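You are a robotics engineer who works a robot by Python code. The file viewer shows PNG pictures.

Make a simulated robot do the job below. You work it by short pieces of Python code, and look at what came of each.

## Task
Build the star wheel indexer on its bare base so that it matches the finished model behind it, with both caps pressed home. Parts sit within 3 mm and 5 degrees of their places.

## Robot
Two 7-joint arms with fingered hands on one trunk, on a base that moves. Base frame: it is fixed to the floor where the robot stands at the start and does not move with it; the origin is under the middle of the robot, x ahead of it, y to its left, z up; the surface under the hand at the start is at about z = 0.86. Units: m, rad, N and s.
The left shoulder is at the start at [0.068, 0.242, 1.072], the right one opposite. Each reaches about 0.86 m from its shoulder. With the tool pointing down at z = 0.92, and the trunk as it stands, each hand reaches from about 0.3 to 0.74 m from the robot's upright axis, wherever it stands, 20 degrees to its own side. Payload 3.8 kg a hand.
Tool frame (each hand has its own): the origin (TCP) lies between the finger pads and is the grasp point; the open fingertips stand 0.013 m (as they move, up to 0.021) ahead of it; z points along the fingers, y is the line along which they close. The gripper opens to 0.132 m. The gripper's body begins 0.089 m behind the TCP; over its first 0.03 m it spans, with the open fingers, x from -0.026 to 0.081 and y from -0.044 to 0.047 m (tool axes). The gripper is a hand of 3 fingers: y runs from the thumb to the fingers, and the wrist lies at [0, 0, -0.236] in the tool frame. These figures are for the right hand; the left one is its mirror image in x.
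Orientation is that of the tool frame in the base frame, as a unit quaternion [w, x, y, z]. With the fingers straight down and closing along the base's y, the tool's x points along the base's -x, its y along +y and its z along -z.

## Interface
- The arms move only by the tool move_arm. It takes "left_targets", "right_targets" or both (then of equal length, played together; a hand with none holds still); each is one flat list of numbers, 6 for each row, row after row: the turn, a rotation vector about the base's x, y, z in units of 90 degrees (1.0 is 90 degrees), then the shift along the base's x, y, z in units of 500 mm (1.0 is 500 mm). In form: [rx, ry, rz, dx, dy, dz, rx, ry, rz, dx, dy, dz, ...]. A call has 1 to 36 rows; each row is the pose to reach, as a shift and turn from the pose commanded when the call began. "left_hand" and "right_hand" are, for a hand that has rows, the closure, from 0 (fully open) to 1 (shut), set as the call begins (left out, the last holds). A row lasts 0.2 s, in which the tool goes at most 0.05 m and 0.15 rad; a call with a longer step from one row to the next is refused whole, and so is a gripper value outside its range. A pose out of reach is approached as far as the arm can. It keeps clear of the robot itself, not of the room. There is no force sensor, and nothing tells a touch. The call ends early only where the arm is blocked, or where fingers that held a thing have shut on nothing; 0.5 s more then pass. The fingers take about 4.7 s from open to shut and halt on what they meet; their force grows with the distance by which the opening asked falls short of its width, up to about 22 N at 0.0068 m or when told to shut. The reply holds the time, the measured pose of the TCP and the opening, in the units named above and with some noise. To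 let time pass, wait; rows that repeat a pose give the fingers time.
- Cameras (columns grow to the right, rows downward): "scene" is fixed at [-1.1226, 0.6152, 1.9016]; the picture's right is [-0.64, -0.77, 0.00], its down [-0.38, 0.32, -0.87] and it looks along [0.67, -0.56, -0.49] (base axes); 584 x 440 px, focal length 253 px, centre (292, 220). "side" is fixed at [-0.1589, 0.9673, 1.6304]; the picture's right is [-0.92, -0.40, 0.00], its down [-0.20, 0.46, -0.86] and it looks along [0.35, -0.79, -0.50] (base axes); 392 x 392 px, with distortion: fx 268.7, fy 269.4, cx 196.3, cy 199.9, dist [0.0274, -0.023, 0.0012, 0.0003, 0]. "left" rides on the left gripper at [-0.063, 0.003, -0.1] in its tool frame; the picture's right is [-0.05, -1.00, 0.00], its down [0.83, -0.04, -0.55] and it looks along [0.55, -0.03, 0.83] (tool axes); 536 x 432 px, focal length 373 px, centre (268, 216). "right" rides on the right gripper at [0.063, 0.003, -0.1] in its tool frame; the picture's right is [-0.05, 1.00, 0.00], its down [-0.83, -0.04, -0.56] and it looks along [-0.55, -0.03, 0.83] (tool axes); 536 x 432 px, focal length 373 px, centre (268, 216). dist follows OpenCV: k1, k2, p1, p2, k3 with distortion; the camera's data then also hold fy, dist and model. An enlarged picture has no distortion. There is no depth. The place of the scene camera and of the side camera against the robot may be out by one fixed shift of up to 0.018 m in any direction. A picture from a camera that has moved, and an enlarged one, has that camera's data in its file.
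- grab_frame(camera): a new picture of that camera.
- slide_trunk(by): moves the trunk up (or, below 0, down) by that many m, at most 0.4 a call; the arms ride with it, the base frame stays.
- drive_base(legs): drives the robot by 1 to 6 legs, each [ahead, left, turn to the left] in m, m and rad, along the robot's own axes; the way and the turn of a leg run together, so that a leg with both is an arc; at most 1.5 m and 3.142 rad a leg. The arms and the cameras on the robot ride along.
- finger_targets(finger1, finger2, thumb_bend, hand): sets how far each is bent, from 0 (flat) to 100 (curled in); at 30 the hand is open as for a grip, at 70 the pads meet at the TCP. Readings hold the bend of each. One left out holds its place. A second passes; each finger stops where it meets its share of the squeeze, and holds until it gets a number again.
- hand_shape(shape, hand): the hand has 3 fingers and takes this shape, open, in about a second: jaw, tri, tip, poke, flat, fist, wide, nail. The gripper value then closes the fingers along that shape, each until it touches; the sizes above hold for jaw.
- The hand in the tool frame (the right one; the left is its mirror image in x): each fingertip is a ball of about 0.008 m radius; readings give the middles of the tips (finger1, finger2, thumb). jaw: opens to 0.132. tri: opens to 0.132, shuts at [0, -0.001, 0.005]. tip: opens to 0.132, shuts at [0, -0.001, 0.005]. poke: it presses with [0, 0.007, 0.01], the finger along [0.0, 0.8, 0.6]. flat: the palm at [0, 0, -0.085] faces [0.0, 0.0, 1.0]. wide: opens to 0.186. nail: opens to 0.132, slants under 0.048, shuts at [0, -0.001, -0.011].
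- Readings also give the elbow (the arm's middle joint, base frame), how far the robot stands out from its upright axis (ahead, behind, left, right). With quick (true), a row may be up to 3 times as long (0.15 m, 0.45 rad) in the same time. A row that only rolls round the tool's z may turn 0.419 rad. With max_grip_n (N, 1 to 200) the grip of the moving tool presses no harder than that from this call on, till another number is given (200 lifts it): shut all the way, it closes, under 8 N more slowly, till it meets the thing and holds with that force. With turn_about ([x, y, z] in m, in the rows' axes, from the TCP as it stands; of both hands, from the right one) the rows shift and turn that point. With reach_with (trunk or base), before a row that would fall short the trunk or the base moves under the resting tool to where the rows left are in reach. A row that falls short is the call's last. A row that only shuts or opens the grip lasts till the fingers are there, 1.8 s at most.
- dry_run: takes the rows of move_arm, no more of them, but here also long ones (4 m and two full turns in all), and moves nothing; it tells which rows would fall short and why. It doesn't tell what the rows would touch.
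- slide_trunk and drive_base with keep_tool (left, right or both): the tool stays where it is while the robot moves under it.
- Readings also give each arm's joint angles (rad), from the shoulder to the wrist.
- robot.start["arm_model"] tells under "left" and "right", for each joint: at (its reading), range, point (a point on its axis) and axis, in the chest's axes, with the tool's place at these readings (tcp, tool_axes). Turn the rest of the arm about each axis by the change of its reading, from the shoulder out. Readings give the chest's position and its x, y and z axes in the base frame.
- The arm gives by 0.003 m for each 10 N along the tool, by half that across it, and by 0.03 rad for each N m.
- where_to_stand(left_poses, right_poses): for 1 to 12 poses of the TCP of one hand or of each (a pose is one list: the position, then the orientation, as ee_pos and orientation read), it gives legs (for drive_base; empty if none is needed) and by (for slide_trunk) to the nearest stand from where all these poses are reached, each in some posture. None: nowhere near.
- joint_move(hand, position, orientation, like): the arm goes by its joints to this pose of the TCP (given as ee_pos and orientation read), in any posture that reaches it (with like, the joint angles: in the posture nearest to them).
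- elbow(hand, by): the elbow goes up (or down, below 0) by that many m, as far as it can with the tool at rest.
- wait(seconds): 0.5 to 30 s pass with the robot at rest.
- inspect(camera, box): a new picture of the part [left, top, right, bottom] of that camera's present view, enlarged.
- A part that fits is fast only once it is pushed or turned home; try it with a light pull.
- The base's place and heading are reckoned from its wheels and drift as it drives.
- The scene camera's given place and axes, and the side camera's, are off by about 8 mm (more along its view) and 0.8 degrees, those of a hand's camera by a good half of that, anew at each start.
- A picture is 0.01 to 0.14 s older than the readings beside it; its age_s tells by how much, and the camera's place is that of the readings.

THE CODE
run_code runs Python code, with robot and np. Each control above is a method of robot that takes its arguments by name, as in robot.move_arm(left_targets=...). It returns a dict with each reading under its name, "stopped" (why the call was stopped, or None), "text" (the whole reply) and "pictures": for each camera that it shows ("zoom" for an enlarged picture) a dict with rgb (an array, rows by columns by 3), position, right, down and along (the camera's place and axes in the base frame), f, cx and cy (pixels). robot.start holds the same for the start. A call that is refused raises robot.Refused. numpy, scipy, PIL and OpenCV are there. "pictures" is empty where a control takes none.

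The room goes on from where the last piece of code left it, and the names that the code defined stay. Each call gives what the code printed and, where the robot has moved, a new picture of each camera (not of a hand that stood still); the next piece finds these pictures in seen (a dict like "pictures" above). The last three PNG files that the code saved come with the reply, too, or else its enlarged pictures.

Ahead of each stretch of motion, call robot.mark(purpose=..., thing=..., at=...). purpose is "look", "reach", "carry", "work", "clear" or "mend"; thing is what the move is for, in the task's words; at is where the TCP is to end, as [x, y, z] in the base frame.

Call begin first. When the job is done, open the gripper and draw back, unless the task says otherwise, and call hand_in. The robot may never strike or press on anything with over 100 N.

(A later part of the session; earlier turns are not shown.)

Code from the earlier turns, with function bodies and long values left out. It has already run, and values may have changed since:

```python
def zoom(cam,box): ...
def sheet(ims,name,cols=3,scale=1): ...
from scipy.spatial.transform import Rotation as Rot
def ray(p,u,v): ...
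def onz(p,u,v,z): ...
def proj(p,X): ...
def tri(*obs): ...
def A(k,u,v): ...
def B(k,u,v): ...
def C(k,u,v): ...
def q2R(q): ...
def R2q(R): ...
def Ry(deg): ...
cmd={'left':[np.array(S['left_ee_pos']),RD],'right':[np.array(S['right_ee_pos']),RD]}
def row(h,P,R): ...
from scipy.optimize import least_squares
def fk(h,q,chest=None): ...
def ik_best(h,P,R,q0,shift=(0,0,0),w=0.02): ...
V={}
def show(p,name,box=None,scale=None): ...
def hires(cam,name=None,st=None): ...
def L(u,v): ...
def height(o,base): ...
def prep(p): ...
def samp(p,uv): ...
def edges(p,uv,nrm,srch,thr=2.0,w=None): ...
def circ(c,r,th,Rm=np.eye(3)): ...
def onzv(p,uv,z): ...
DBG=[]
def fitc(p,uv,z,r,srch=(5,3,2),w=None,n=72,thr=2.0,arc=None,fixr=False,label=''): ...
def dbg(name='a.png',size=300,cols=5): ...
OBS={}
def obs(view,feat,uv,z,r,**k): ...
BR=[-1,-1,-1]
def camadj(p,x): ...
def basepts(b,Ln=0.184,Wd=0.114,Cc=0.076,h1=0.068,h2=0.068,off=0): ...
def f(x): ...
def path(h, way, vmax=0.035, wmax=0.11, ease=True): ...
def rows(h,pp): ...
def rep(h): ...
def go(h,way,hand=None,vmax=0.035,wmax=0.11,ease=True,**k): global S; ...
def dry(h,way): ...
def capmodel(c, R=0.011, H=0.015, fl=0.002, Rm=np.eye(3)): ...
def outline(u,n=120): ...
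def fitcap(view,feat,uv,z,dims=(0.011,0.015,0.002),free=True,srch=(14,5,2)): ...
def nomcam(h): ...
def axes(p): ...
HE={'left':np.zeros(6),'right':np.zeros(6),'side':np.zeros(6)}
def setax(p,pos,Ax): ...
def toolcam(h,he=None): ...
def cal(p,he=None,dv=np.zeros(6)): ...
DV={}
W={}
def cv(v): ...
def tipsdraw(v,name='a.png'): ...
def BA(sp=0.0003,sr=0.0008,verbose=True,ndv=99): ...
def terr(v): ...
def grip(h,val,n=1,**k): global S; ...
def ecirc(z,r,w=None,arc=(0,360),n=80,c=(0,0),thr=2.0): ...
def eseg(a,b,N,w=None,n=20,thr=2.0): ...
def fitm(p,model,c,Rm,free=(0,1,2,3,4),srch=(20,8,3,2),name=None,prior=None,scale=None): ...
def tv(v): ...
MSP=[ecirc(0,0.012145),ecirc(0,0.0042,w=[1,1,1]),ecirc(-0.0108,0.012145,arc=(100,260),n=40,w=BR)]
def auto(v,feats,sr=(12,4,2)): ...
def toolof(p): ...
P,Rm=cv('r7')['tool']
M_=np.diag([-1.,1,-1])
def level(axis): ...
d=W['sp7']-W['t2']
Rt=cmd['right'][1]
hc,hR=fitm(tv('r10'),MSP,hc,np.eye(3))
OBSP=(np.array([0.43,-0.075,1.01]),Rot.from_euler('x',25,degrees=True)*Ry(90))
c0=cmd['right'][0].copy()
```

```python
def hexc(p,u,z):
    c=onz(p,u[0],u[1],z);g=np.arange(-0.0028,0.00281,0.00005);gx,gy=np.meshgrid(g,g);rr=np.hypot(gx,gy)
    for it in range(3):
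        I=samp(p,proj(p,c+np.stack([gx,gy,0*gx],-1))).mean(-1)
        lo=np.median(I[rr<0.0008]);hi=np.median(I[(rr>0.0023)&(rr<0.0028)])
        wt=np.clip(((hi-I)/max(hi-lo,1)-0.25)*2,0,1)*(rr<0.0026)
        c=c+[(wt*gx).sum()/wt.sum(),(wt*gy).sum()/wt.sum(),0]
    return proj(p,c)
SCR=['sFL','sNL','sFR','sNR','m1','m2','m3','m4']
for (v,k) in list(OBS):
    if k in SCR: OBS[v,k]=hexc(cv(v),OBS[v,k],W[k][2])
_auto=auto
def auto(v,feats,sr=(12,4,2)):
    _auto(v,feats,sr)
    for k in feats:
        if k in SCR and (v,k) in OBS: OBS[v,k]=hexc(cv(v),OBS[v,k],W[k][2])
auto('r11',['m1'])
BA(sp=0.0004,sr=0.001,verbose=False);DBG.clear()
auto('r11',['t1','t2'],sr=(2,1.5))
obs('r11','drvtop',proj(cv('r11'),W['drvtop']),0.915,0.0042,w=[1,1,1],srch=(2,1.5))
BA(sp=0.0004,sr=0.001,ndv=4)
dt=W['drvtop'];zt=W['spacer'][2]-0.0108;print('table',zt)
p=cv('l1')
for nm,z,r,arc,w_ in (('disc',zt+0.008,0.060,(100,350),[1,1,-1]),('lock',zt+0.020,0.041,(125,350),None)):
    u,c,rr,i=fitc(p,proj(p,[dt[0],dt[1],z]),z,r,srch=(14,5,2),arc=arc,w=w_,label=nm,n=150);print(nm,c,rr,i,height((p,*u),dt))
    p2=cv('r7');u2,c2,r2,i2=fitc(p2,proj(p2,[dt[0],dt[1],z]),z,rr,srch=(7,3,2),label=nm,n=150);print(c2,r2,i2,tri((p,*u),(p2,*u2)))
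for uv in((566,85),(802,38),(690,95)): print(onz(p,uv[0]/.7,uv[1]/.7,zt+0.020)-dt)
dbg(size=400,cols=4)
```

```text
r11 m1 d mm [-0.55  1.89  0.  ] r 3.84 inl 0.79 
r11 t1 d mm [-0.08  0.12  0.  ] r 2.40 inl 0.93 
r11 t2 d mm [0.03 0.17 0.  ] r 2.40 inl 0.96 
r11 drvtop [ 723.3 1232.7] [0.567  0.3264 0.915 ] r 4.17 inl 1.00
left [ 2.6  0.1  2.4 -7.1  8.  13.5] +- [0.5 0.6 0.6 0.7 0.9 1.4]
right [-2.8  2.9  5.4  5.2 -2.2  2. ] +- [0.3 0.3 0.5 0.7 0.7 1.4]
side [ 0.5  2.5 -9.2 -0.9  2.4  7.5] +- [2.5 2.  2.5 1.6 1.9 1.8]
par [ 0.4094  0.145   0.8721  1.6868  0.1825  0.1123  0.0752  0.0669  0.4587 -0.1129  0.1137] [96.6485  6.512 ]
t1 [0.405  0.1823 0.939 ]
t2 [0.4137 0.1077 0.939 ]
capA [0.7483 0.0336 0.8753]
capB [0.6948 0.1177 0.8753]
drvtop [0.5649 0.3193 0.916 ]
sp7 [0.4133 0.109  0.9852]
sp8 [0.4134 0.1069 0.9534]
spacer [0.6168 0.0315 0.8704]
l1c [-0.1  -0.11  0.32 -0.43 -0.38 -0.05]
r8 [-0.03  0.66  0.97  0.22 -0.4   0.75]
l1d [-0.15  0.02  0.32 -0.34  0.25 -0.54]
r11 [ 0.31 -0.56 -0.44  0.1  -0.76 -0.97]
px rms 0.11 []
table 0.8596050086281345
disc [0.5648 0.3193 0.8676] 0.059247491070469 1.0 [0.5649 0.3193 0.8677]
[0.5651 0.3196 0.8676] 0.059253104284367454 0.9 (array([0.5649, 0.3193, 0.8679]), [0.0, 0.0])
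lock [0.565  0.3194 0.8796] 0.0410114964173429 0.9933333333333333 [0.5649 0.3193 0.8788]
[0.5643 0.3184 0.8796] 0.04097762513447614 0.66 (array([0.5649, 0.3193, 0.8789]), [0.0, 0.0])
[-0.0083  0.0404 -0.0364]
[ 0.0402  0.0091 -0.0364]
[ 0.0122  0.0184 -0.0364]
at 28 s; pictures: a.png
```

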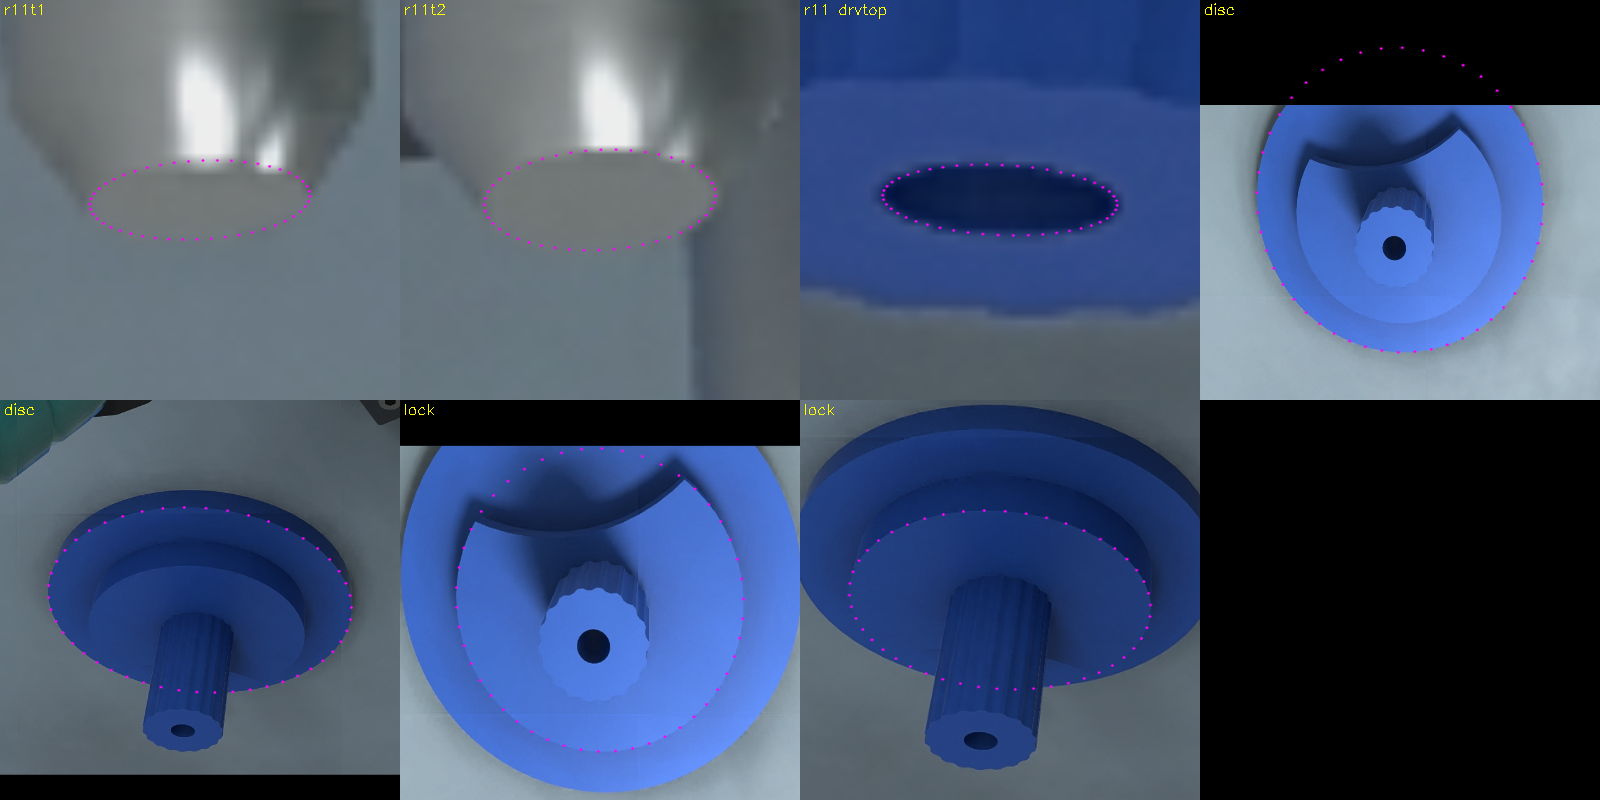

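```python
def Rz(d): return Rot.from_euler('z',d,degrees=True).as_matrix()
MDR=[ecirc(0.008,0.0592,w=[1,1,-1],n=160),ecirc(0.019,0.0411,arc=(47,313),n=120,thr=1.2),ecirc(0.056,0.0042,w=[1,1,1],n=40),ecirc(0.019,0.0541,arc=(150,210),c=(0.0752,0),n=60,thr=1.2)]
c,R_=fitm(cv('l1'),MDR,[0.5649,0.3193,0.86],Rz(57),srch=(6,3,2),name='a.png')
drv_c,drv_R=c,R_
for v in('r0','r1'):
    fitm(cv(v),[MDR[0],MDR[1],MDR[3]],[*W['mt1'][:2],0.872],Rz(6.5),free=(0,1,2,5),srch=(6,3,2),name='b.png')
o1=fitc(cv('r0'),(357*2,383.5*2),0.895,0.002,w=BR)[0];o2=fitc(cv('r1'),(133/.4,153/.4),0.895,0.002,w=BR)[0]
pin=tri((cv('r0'),*o1),(cv('r1'),*o2));d=pin[0]-W['mt1'];print(pin,np.degrees(np.arctan2(d[1],d[0])),np.hypot(*d[:2]),W['mt1'],W['mt2']);DBG.clear()
dry('left',[([0.565,0.319,0.95],Ry(45)),([0.565,0.319,0.905],Ry(45)),([0.565,0.319,0.99],Ry(45)),([0.405,0.182,1.005],Ry(84)),([0.405,0.182,0.915],Ry(84)),([0.405,0.182,0.98],Ry(84)),([0.47,0.54,0.98],Ry(84)),([0.47,0.54,0.89],Ry(84)),([0.47,0.54,0.98],Ry(84)),([0.414,0.108,1.0],Ry(84)),([0.414,0.108,0.92],Ry(84)),([0.414,0.108,0.98],Ry(84)),([0.31,0.44,0.98],Ry(84)),([0.31,0.44,0.88],Ry(84))])
```

```text
fit [0.5649 0.3193 0.8599] axis [-0.001 -0.     1.   ] yaw 57.00 inl 302 / 332 [118, 120, 40, 24]
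fit [ 0.4959 -0.1084  0.8724] axis [0. 0. 1.] yaw 6.91 inl 164 / 213 [81, 70, 13]
fit [ 0.4955 -0.1081  0.8733] axis [0. 0. 1.] yaw 6.51 inl 121 / 145 [48, 14, 59]
(array([ 0.5488, -0.1026,  0.893 ]), [0.0, 0.0]) 6.524029680508666 0.05317337191497511 [ 0.496  -0.1087  0.939 ] [ 0.4213 -0.1172  0.939 ]
every row is in reach
at 28 s; pictures: scene, side, a.png, b.png
```

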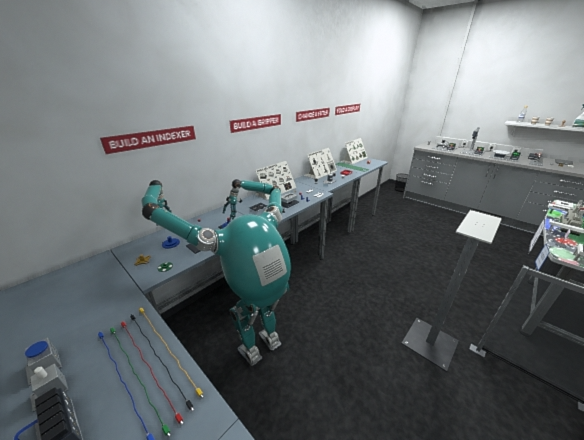

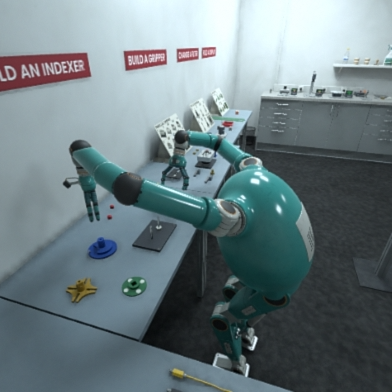

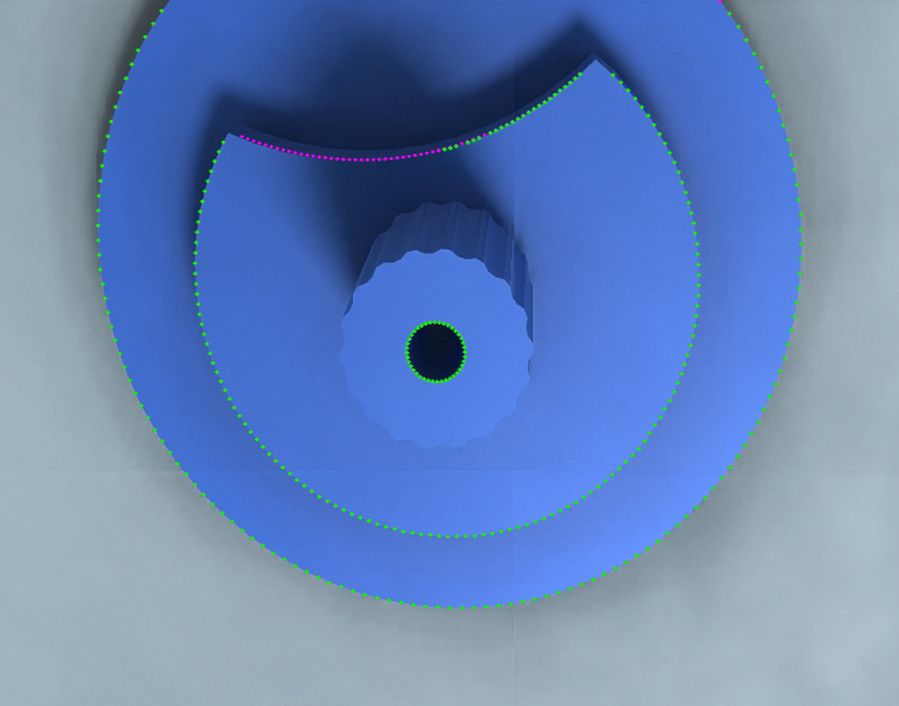

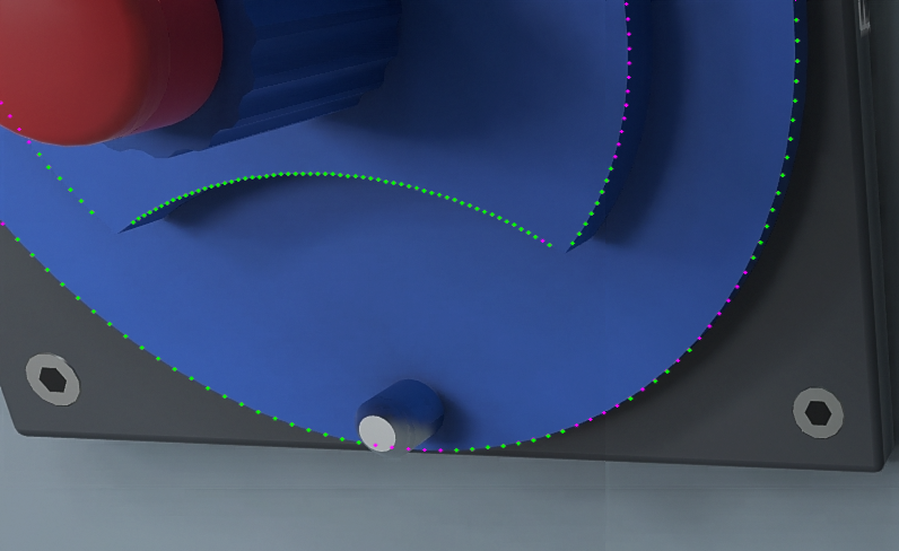

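```python
MDR[3]=ecirc(0.019,0.0541,arc=(150,210),c=(0.0752,0),n=60,thr=1.2)
tgt=np.array([drv_c[0],drv_c[1],0.903])-Ry(45).apply([0,0.002,0])
robot.mark(purpose='reach',thing='blue driver wheel',at=[float(x) for x in tgt])
go('left',[(tgt+[0,0,0.05],Ry(45)),(tgt,Ry(45))],hand=0.58,vmax=0.026)
hires('left','l2');terr('l2')
c,R_=fitm(cv('l2'),MDR,drv_c,drv_R,free=range(6),name='a.png')
P,Rm=cv('l2')['tool'];print(Rm.T@(c-P))
```

```text
left t 29.8 stopped None cmd [0.5663 0.3178 0.903 ] err mm [-0.5 -0.4 -1.7] rot mrad [ 3.7  1.5 -4. ] open 0.0526
  tips [[-0.0117, 0.034, 0.0039], [0.0125, 0.0349, 0.0054], [0.0002, -0.035, 0.0038]] bend [54.0, 54.0, 54.0] q [2.302, 1.316, -1.943, 1.517, -1.18, 1.318, -0.237] chest [0.0393, -0.0008, 1.0821]
l2 tool [0.5669 0.3172 0.9017] err [ 0.64 -0.62 -1.29] [ 3.7  0.8 -3.3]
fit [0.5644 0.3197 0.859 ] axis [ 0.001 -0.001  1.   ] yaw 56.95 inl 203 / 255 [86, 56, 40, 21]
[0.0002 0.0034 0.0428]
at 30 s; pictures: scene, left, side, a.png
```

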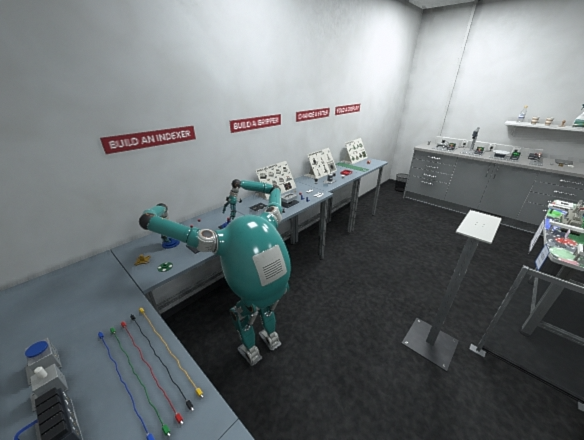

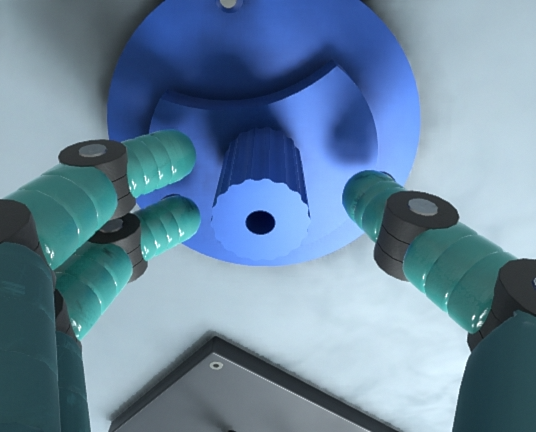

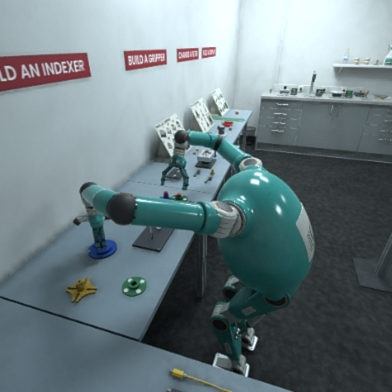

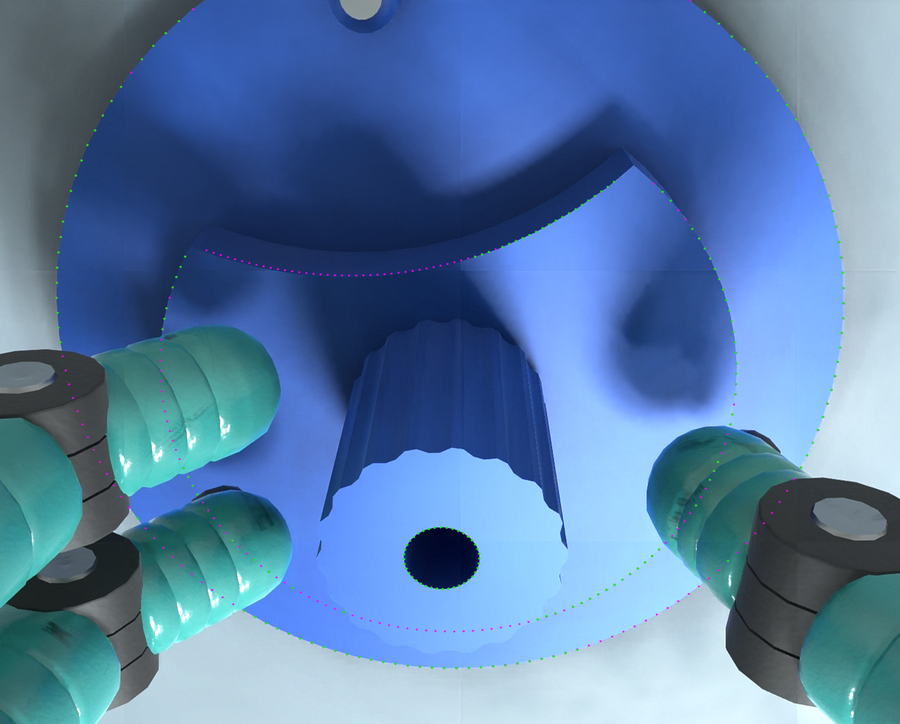

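```python
auto('l2',['sFL']);OBS['l2','drvtop']=proj(cv('l2'),c+R_@[0,0,0.056]);DBG.clear()
hc0,hR0=fitm(tv('l2'),MDR,M_@Rm.T@(c-P),M_@Rm.T@R_,free=range(6))
grip('left',1.0,max_grip_n=20)
robot.mark(purpose='carry',thing='blue driver wheel',at=[0.407,0.182,0.915])
go('left',[(cmd['left'][0]+[0,0,0.04],Ry(45))],vmax=0.016)
hires('left','l3');terr('l3')
hc,hR=fitm(tv('l3'),MDR,hc0,hR0,free=range(6),srch=(40,20,8,3,2),name='a.png')
```

```text
l2 sFL d mm [0.48 1.13 0.  ] r 3.69 inl 0.79 
fit [-0.0002  0.0034 -0.0428] axis [0.002 0.001 1.   ] yaw 12.14 inl 202 / 256 [86, 56, 39, 21]
left t 31.9 stopped None cmd [0.5663 0.3178 0.903 ] err mm [-0.3 -0.5 -1.9] rot mrad [ 3.7  1.5 -4. ] open 0.0202
  tips [[-0.0117, 0.0176, 0.005], [0.0122, 0.0179, 0.0045], [-0.0004, -0.0168, 0.0041]] bend [64.0, 64.0, 65.0] q [2.302, 1.316, -1.943, 1.517, -1.18, 1.318, -0.237] chest [0.0395, -0.0008, 1.082]
left t 33.1 stopped None cmd [0.5663 0.3178 0.943 ] err mm [ 1.7 -0.3 -0.3] rot mrad [ 3.7  1.5 -4. ] open 0.0202
  tips [[-0.0117, 0.0176, 0.005], [0.0122, 0.0179, 0.0045], [-0.0004, -0.0168, 0.0041]] bend [64.0, 64.0, 65.0] q [2.356, 1.328, -1.909, 1.487, -1.159, 1.412, -0.253] chest [0.0396, -0.0007, 1.082]
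l3 tool [0.5679 0.3178 0.9422] err [ 1.61 -0.08 -0.81] [ 3.3  0.7 -2.7]
fit [ 0.0001  0.0035 -0.0422] axis [-0.005  0.012  1.   ] yaw 12.64 inl 188 / 232 [87, 42, 35, 24]
at 33 s; pictures: scene, left, side, a.png
```

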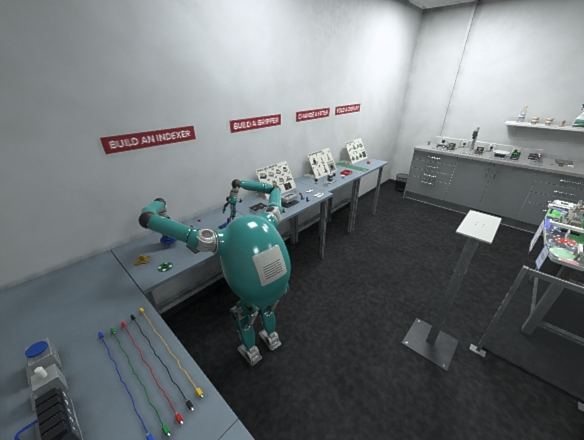

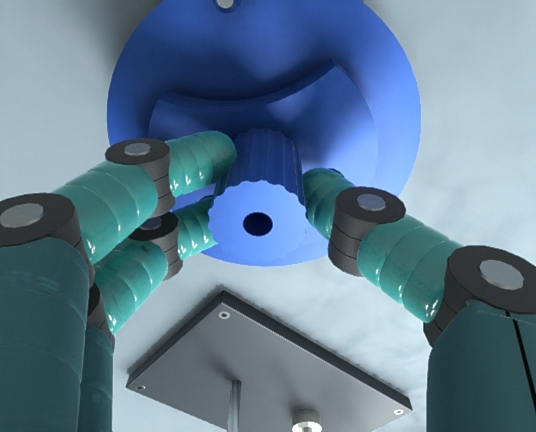

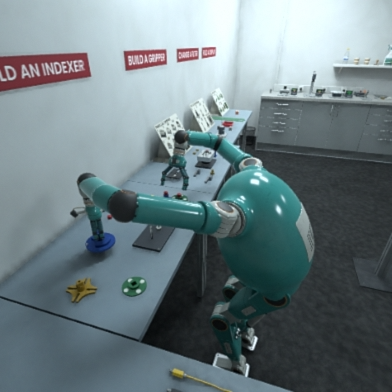

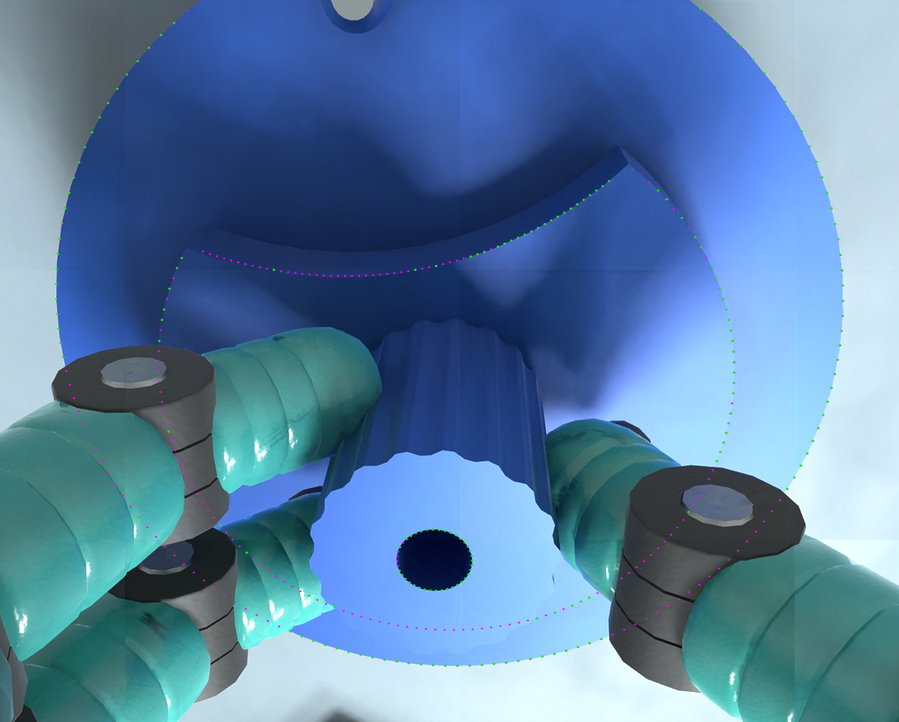

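```python
auto('l3',['sFL','sNL','sFR']);DBG.clear()
YAW=np.degrees(W['par'][3])
def toolfor(c,Rw,hc,hR):
    Ru=Rw@hR.T
    return np.array(c)-Ru@hc,Rot.from_matrix(Ru@M_)
Pt,Rt=toolfor(W['t1']+[0,0,0.005],Rz(YAW),hc,hR);print(Pt)
c0=cmd['left'][0]
go('left',[(c0+[-0.015,-0.013,0.035],Ry(50)),(c0+[-0.06,-0.05,0.062],Ry(62)),(Pt+[0.012,0.01,0.018],Rt),(Pt+[0,0,0.008],Rt),(Pt,Rt)],vmax=0.028)
hires('left','l4');hires('right','r12');terr('l4')
hc,hR=fitm(tv('l4'),MDR,hc,hR,free=range(6))
auto('l4',['sFR','sNR','t2','m1','m2']);auto('r12',['sFL','sNL','sFR','sNR','m1','t2','t1'],sr=(10,3,2))
dbg(size=130,cols=12);show(V['r12'],'b.png',box=[750,800,1650,1500])
```

```text
l3 sFL d mm [-1.21 -1.39  0.  ] r 3.72 inl 0.85 
l3 sNL d mm [-2.14 -1.71  0.  ] r 4.00 inl 0.96 REJECT
l3 sFR d mm [-0.77 -2.42  0.  ] r 3.80 inl 1.00 
[0.409  0.1821 0.9862]
left t 35.6 stopped None cmd [0.409  0.1821 0.9862] err mm [-2.2 -0.5 -2.1] rot mrad [-3.   0.4 -3. ] open 0.0202
  tips [[-0.0117, 0.0176, 0.005], [0.0122, 0.0179, 0.0045], [-0.0004, -0.0168, 0.0041]] bend [64.0, 64.0, 65.0] q [2.616, 1.367, -1.857, 2.133, -1.072, 1.384, 1.051] chest [0.0395, -0.0007, 1.0826]
l4 tool [0.4076 0.1813 0.9839] err [-1.46 -0.77 -2.25] [-3.3  0.8 -2.9]
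fit [ 0.0001  0.0035 -0.0421] axis [-0.003  0.013  1.   ] yaw 12.68 inl 173 / 232 [74, 36, 40, 23]
l4 sFR d mm [1.39 0.67 0.  ] r 4.74 inl 0.21 REJECT
l4 sNR d mm [-0.34  0.82  0.  ] r 3.76 inl 0.97 
l4 t2 d mm [-0.44  1.09  0.  ] r 2.40 inl 0.61 
l4 m1 d mm [ 0. -0.  0.] r 3.70 inl 0.00 REJECT
l4 m2 d mm [-0.44  1.55  0.  ] r 3.73 inl 1.00 
r12 sFL d mm [-0.2   0.52  0.  ] r 3.74 inl 0.99 
r12 sNL d mm [-0.45  0.51  0.  ] r 3.76 inl 0.82 
r12 sFR d mm [-0.23  0.05  0.  ] r 3.91 inl 0.85 
r12 sNR d mm [-0.18  0.07  0.  ] r 3.90 inl 0.75 
r12 m1 d mm [-0.32  0.04  0.  ] r 3.82 inl 0.75 
r12 t2 d mm [-0.23  0.65  0.  ] r 2.40 inl 0.96 
r12 t1 d mm [-0.99 -4.85  0.  ] r 2.40 inl 0.32 REJECT
at 36 s; pictures: scene, left, side, a.png, b.png
```

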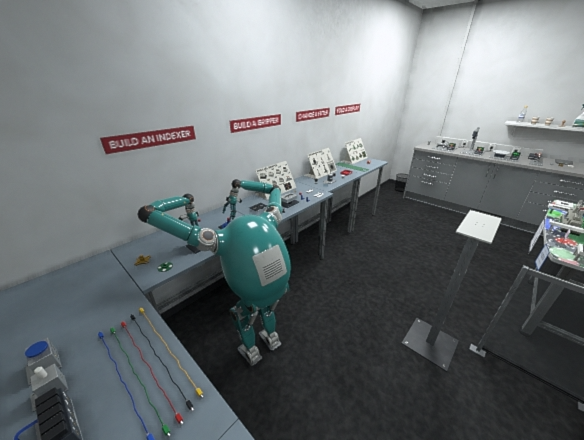

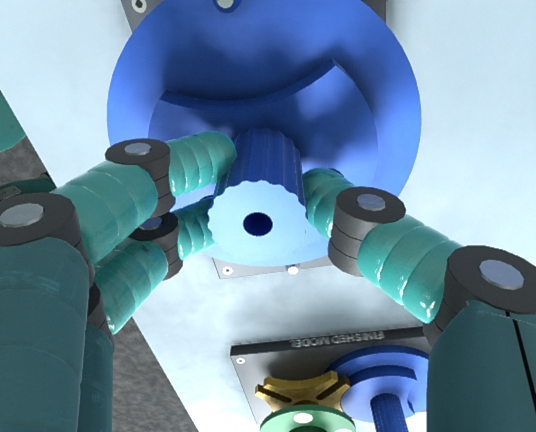

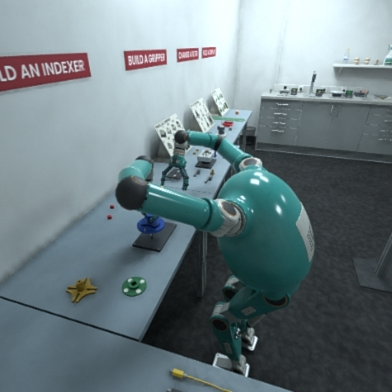

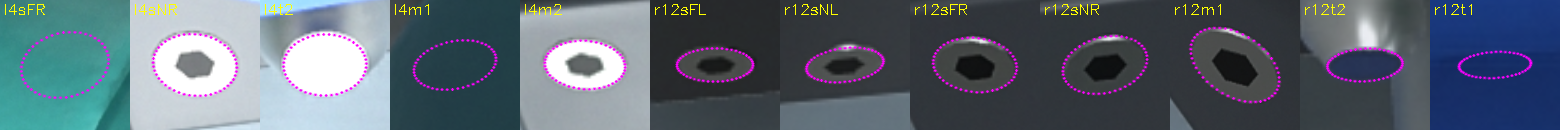

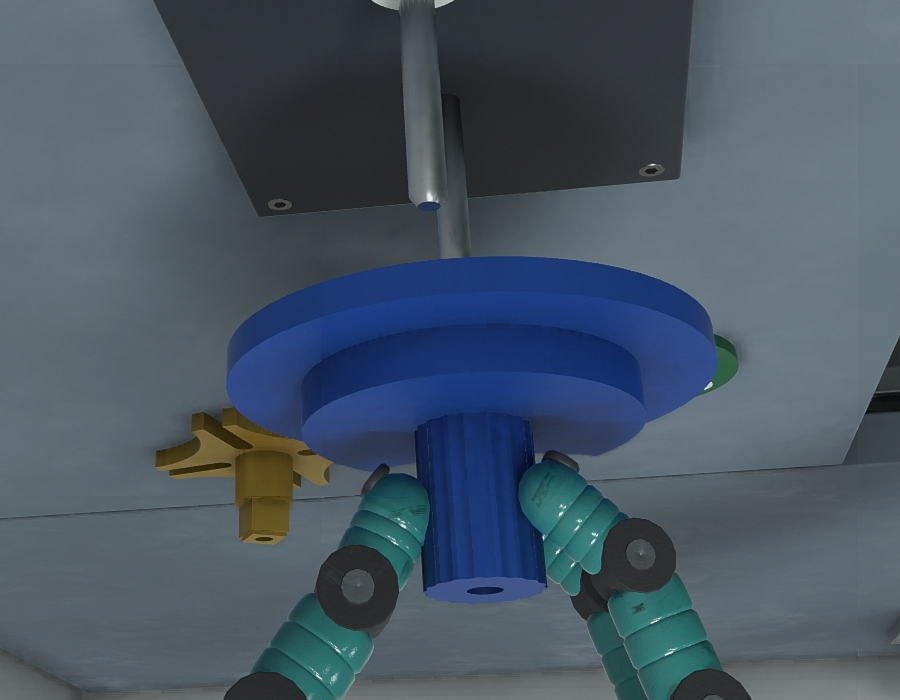

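```python
auto('l4',['sNL']);DBG.clear()
OBS['l4','d4']=proj(tv('l4'),hc+hR@[0,0,0.056])
obs('r12','d4',(750+485,800+590),0.998,0.0042,w=[1,1,1],srch=(3,2))
BA(sp=0.0004,sr=0.001,ndv=4)
def held(v,hc,hR):
    P,Rm=cv(v)['tool'];return P+Rm@M_@hc,Rm@M_@hR
c,R_=fitm(cv('l4'),MDR,*held('l4',hc,hR),free=range(6),srch=(8,3,2));print('left',(c-W['t1'])*1000)
MDR2=[ecirc(0,0.0592,arc=(100,260),n=80,w=[1,1,-1]),ecirc(0.008,0.0592,n=160,thr=0.8),ecirc(0.019,0.0411,arc=(47,313),n=120,thr=0.8),MDR[2]]
c2,R2=fitm(cv('r12'),MDR2,c,R_,srch=(5,3,2),name='a.png');print('right',(c2-W['t1'])*1000)
print('top',(W['d4']-W['t1'])*1000);terr('l4');DBG.clear()
```

```text
sNL out
r12 d4 [1235.1 1390.8] [0.4029 0.2029 0.998 ] r 4.40 inl 1.00
left [ 2.7  0.   2.1 -6.5  7.7 13.8] +- [0.4 0.5 0.5 0.6 0.7 1.2]
right [-2.8  3.   5.3  5.2 -2.1  2.3] +- [0.2 0.3 0.5 0.6 0.6 1.1]
side [ 0.6  2.7 -9.1 -0.9  2.5  7.3] +- [2.4 1.9 2.5 1.6 1.9 1.7]
par [ 0.4093  0.145   0.8722  1.6867  0.1825  0.1123  0.0751  0.0669  0.4585 -0.1129  0.1131] [96.6389  6.4789]
t1 [0.405  0.1823 0.9391]
t2 [0.4137 0.1077 0.9391]
capA [0.7482 0.0335 0.8753]
capB [0.6948 0.1177 0.8753]
d4 [0.4039 0.1824 1.0001]
drvtop [0.5649 0.3192 0.9161]
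sp7 [0.4133 0.109  0.9853]
sp8 [0.4134 0.1069 0.9535]
spacer [0.6168 0.0314 0.8704]
l2 [ 0.08 -0.57  0.36 -0.18  0.21  0.23]
l3 [ 0.18  0.53 -1.08  0.04 -0.68 -1.34]
l4 [ 0.1  -0.1   0.85 -0.1  -1.05  0.92]
r12 [ 0.12 -0.05 -0.07 -0.35 -0.12 -0.12]
px rms 0.13 []
fit [0.4039 0.1814 0.943 ] axis [-0.001  0.004  1.   ] yaw 96.57 inl 173 / 232 [72, 38, 40, 23]
left [-1.1306 -0.98    3.8968]
fit [0.404 0.182 0.944] axis [-0.003  0.001  1.   ] yaw 96.56 inl 354 / 374 [80, 121, 113, 40]
right [-1.028  -0.3271  4.9526]
top [-1.1086  0.0614 61.0044]
l4 tool [0.4077 0.1812 0.9848] err [-1.36 -0.86 -1.4 ] [-3.4 -0.2 -2. ]
at 36 s; pictures: a.png
```

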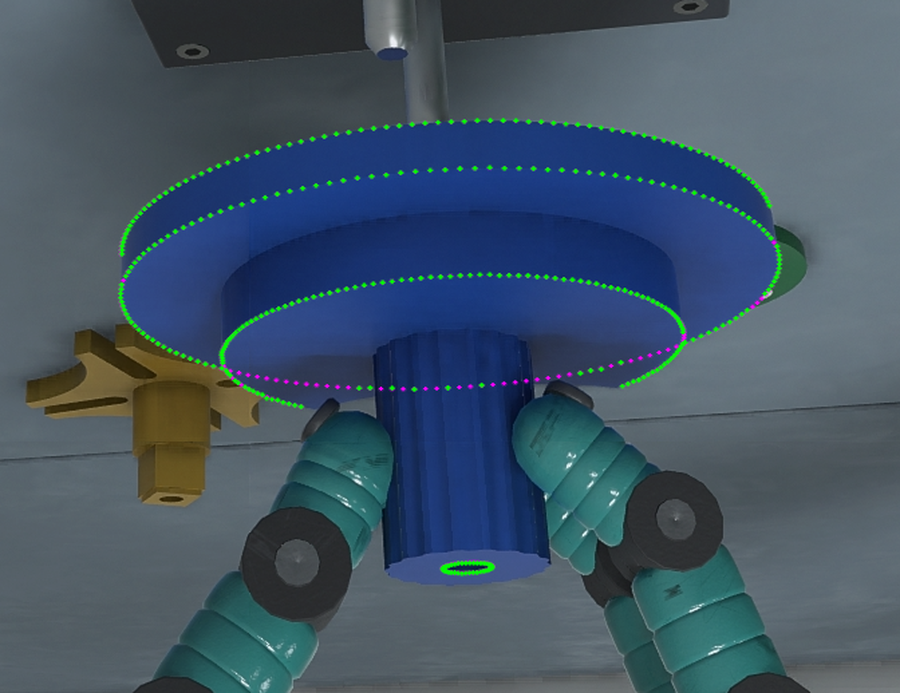

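```python
c0=cmd['left'][0].copy();Rt=cmd['left'][1]
go('left',[(c0+[0.0009,0.0003,-0.003],Rt),(c0+[0.0009,0.0003,-0.017],Rt)],vmax=0.005)
hires('left','l5');hires('right','r13');terr('l5')
hc,hR=fitm(tv('l5'),MDR,hc,hR,free=range(6))
def pnp(v,feats,sr=(10,3,2)):
    import io,contextlib
    with contextlib.redirect_stdout(io.StringIO()): auto(v,feats,sr)
    DBG.clear();ks=[k for k in feats if (v,k) in OBS]
    def f(x):
        p=cal(V[v],None,x)
        return np.concatenate([(proj(p,W[k])-OBS[v,k])/0.35 for k in ks]+[x/np.r_[[0.0005]*3,[0.001]*3]])
    s=least_squares(f,np.zeros(6),x_scale=1e-3,loss='soft_l1',f_scale=2);DV[v]=s.x
    print(v,ks,(s.x*1000).round(2),'res',np.abs(s.fun[:-6]*0.35).max().round(2) if ks else None)
RF=['sFL','sNL','sFR','sNR','m1']
pnp('r13',RF)
c2,R2=fitm(cv('r13'),MDR2,c2+[0.001,0.0003,-0.017],R2,srch=(10,5,3,2),name='a.png');print('right',(c2-W['t1'])*1000)
```

```text
left t 36.9 stopped None cmd [0.4099 0.1824 0.9692] err mm [-0.3 -0.6  2.4] rot mrad [-4.4  1.9 -3. ] open 0.0202
  tips [[-0.0117, 0.0176, 0.005], [0.0122, 0.0179, 0.0045], [0.0, -0.0164, 0.0044]] bend [64.0, 64.0, 65.0] q [2.587, 1.361, -1.864, 2.14, -1.1, 1.356, 1.054] chest [0.0387, 0.0004, 1.0828]
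l5 tool [0.4097 0.1818 0.9702] err [-0.25 -0.54  1.05] [-3.9  1.2 -3.6]
fit [-0.0005  0.0039 -0.0418] axis [0.009 0.001 1.   ] yaw 12.68 inl 188 / 242 [82, 46, 40, 20]
r13 ['sFL', 'sNL', 'sFR', 'sNR', 'm1'] [ 0.28 -0.07 -0.31 -0.19 -0.43 -0.28] res 0.06
fit [0.4052 0.1825 0.9287] axis [0.012 0.015 1.   ] yaw 96.57 inl 353 / 367 [76, 123, 114, 40]
right [  0.1757   0.1473 -10.3524]
at 37 s; pictures: scene, left, side, a.png
```

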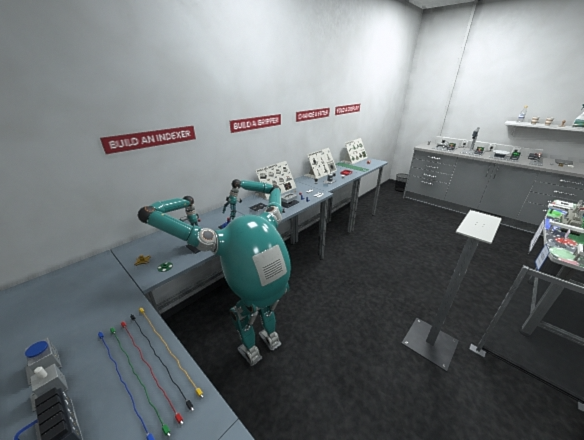

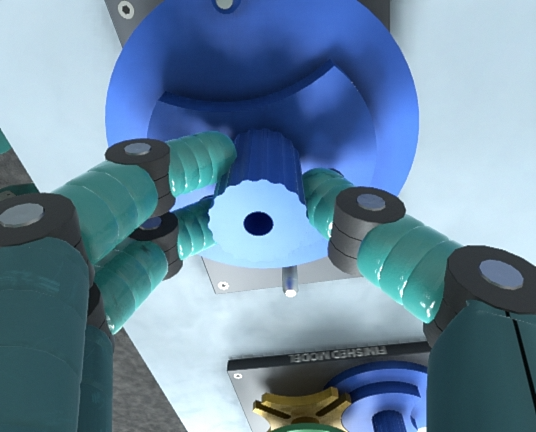

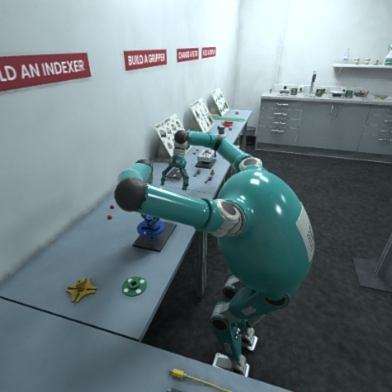

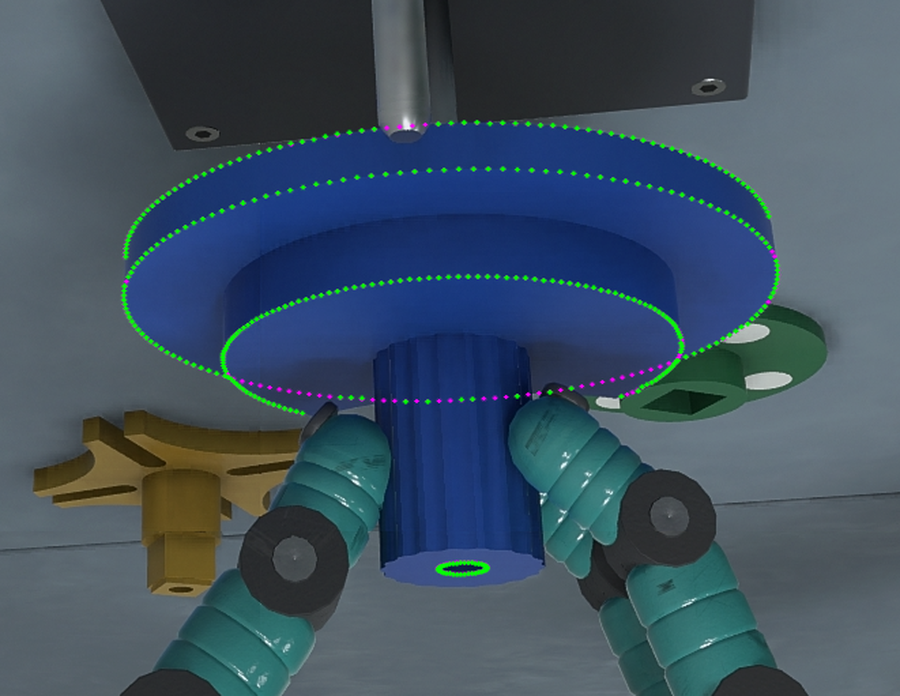

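```python
c0=cmd['left'][0].copy()
go('left',[(c0+[-0.0005,-0.0006,-0.008],Rt),(c0+[-0.0005,-0.0006,-0.0563],Rt)],vmax=0.009)
hires('left','l6');hires('right','r14');terr('l6')
hc,hR=fitm(tv('l6'),MDR,hc,hR,free=range(6))
pnp('r14',RF)
c2,R2=fitm(cv('r14'),MDR2[:3],[*W['t1'][:2],0.8725],Rz(YAW),srch=(10,5,3,2),name='a.png');print('right',(c2-W['t1'])*1000)
print(held('l6',hc,hR))
```

```text
left t 39.0 stopped None cmd [0.4094 0.1818 0.9129] err mm [-0.1  0.5  1.5] rot mrad [-3.   0.4 -3. ] open 0.0202
  tips [[-0.0117, 0.0176, 0.005], [0.0122, 0.0179, 0.0045], [0.0, -0.0164, 0.0044]] bend [64.0, 64.0, 65.0] q [2.492, 1.332, -1.93, 2.196, -1.225, 1.225, 1.107] chest [0.0404, -0.0004, 1.0837]
l6 tool [0.4096 0.1821 0.9141] err [0.19 0.33 1.24] [-3.5 -1.4 -3.4]
fit [ 0.0001  0.0035 -0.0417] axis [-0.008  0.008  1.   ] yaw 12.96 inl 156 / 225 [57, 38, 7, 54]
r14 ['sFL', 'sNL', 'sFR', 'sNR', 'm1'] [ 0.27 -0.09 -0.32 -0.21 -0.42 -0.34] res 0.09
fit [0.4052 0.1825 0.8725] axis [0.001 0.001 1.   ] yaw 96.65 inl 296 / 322 [62, 127, 107]
right [  0.2525   0.1452 -66.5849]
(array([0.4057, 0.1823, 0.8724]), array([[-0.1179, -0.993 ,  0.0024],
       [ 0.993 , -0.1179, -0.0004],
       [ 0.0007,  0.0024,  1.    ]]))
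at 39 s; pictures: scene, left, side, a.png
```

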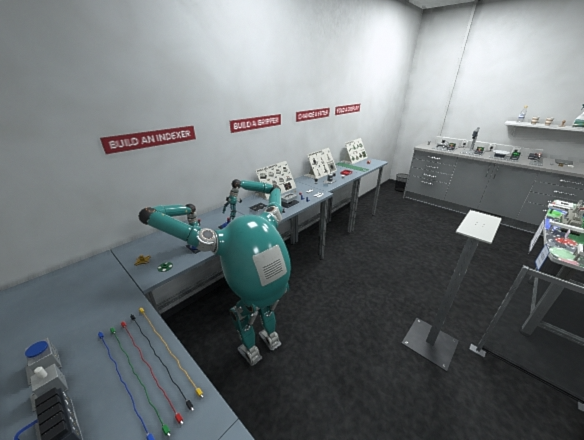

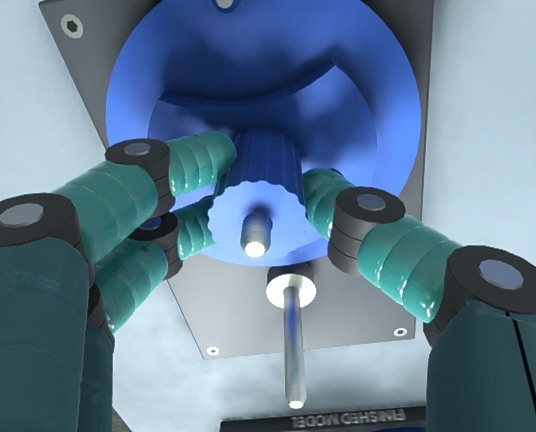

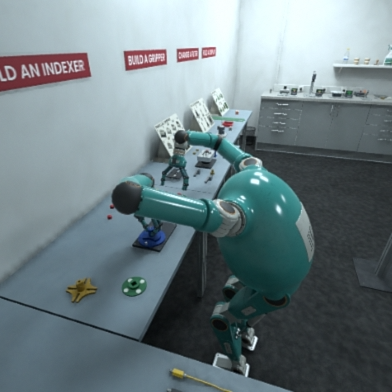

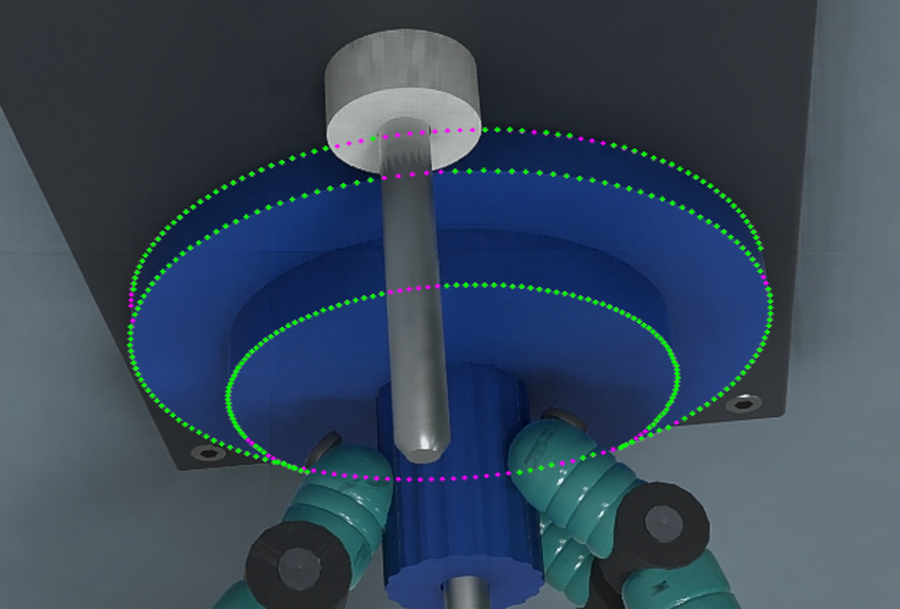

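```python
def SA(k,u,v):
    p,u,v=A(k,u,v);return camadj(p,HE['side']),u,v
st,_=tri(SA('s_star',222,164),(cv('r12'),750+263,800+539));print(st,_)
for uv in ((100,218),(80,262),(410,226),(394,262),(144,370),(192,376),(298,124),(324,126),(102,226),(85,247),(166,373),(414,237)):
    X=onz(*SA('s_star',*uv),0.868)-st;print(uv,np.hypot(*X[:2]).round(4),np.degrees(np.arctan2(X[1],X[0])).round(1))
for uv in ((187,165),(238,139),(257,165),(208,191)):
    X=onz(*SA('s_star',*uv),st[2])-st;print('sq',uv,np.hypot(*X[:2]).round(4),np.degrees(np.arctan2(X[1],X[0])).round(1))
dl,_=tri(SA('s_dial',751,217),(cv('r11'),828/.6,720/.6));print(dl,_)
for uv in ((711,216),(764,186),(790,218),(737,249)):
    X=onz(*SA('s_dial',*uv),dl[2])-dl;print('dsq',uv,np.hypot(*X[:2]).round(4),np.degrees(np.arctan2(X[1],X[0])).round(1))
```

```text
[0.4843 0.522  0.9048] [0.0003, 0.0003]
(100, 218) 0.0544 12.5
(80, 262) 0.0528 32.6
(410, 226) 0.0526 -147.7
(394, 262) 0.0522 -164.5
(144, 370) 0.053 98.9
(192, 376) 0.0536 116.5
(298, 124) 0.0532 -64.4
(324, 126) 0.0528 -74.6
(102, 226) 0.0517 15.8
(85, 247) 0.0532 25.7
(166, 373) 0.0527 107.1
(414, 237) 0.055 -153.0
sq (187, 165) 0.0116 24.9
sq (238, 139) 0.0111 -70.5
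sq (257, 165) 0.0112 -156.8
sq (208, 191) 0.0112 111.1
[0.3243 0.4318 0.8755] [0.0002, 0.0002]
dsq (711, 216) 0.0128 22.7
dsq (764, 186) 0.0133 -74.1
dsq (790, 218) 0.013 -158.3
dsq (737, 249) 0.0136 107.3
at 39 s; pictures: none, as the robot has not moved
```

```python
auto('l6',['sNL','sNR','sFR','t1','t2']);DBG.clear()
robot.mark(purpose='clear',thing='blue driver wheel',at=[0.409,0.182,0.975])
grip('left',0.6)
c0=cmd['left'][0].copy()
tgt=np.array([st[0],st[1],0.886])-Ry(60).apply([0,0.003,0])
robot.mark(purpose='reach',thing='yellow star wheel',at=[float(x) for x in tgt])
go('left',[(c0+[0,0,0.05],Ry(84)),(c0+[0.006,0.03,0.072],Ry(82)),(tgt+[-0.01,-0.04,0.095],Ry(62)),(tgt+[0,0,0.07],Ry(60))],vmax=0.038)
hires('left','l7');hires('right','r15');terr('l7');pnp('r15',RF)
show(V['l7'],'a.png',scale=0.7);show(V['r15'],'b.png',box=[850,1080,1550,1380],scale=2)
```

```text
l6 sNL d mm [ 0.57 -0.14  0.  ] r 3.66 inl 0.89 
l6 sNR d mm [0.39 0.02 0.  ] r 3.76 inl 0.97 
l6 sFR d mm [ 0.31 -0.09  0.  ] r 3.69 inl 1.00 
l6 t1 d mm [0.38 0.07 0.  ] r 2.40 inl 0.56 
l6 t2 d mm [0.34 0.02 0.  ] r 2.40 inl 0.94 
left t 40.3 stopped None cmd [0.4094 0.1818 0.9129] err mm [-0.1  0.4  1.5] rot mrad [-3.   0.4 -3. ] open 0.0522
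  tips [[-0.0115, 0.0339, 0.0051], [0.0122, 0.0348, 0.0052], [-0.0002, -0.0348, 0.0039]] bend [54.0, 54.0, 54.0] q [2.492, 1.332, -1.93, 2.194, -1.225, 1.225, 1.105] chest [0.0403, -0.0004, 1.0837]
left t 43.3 stopped None cmd [0.4869 0.5205 0.956 ] err mm [-0.1  0.6 -2.7] rot mrad [ 0.7  2.7 -4.4] open 0.0523
  tips [[-0.0115, 0.0339, 0.0051], [0.0122, 0.0348, 0.0052], [-0.0002, -0.0348, 0.0039]] bend [54.0, 54.0, 54.0] q [2.419, 1.754, -1.998, 1.445, -1.253, 1.529, -0.426] chest [0.0386, -0.0002, 1.0825]
l7 tool [0.487  0.5211 0.9531] err [ 0.09  0.61 -2.93] [ 0.5  0.9 -5.5]
r15 ['sFL', 'sNL', 'sFR', 'sNR', 'm1'] [ 0.1   0.03 -0.06 -0.3  -0.65 -0.1 ] res 0.12
at 43 s; pictures: scene, left, side, a.png, b.png
```

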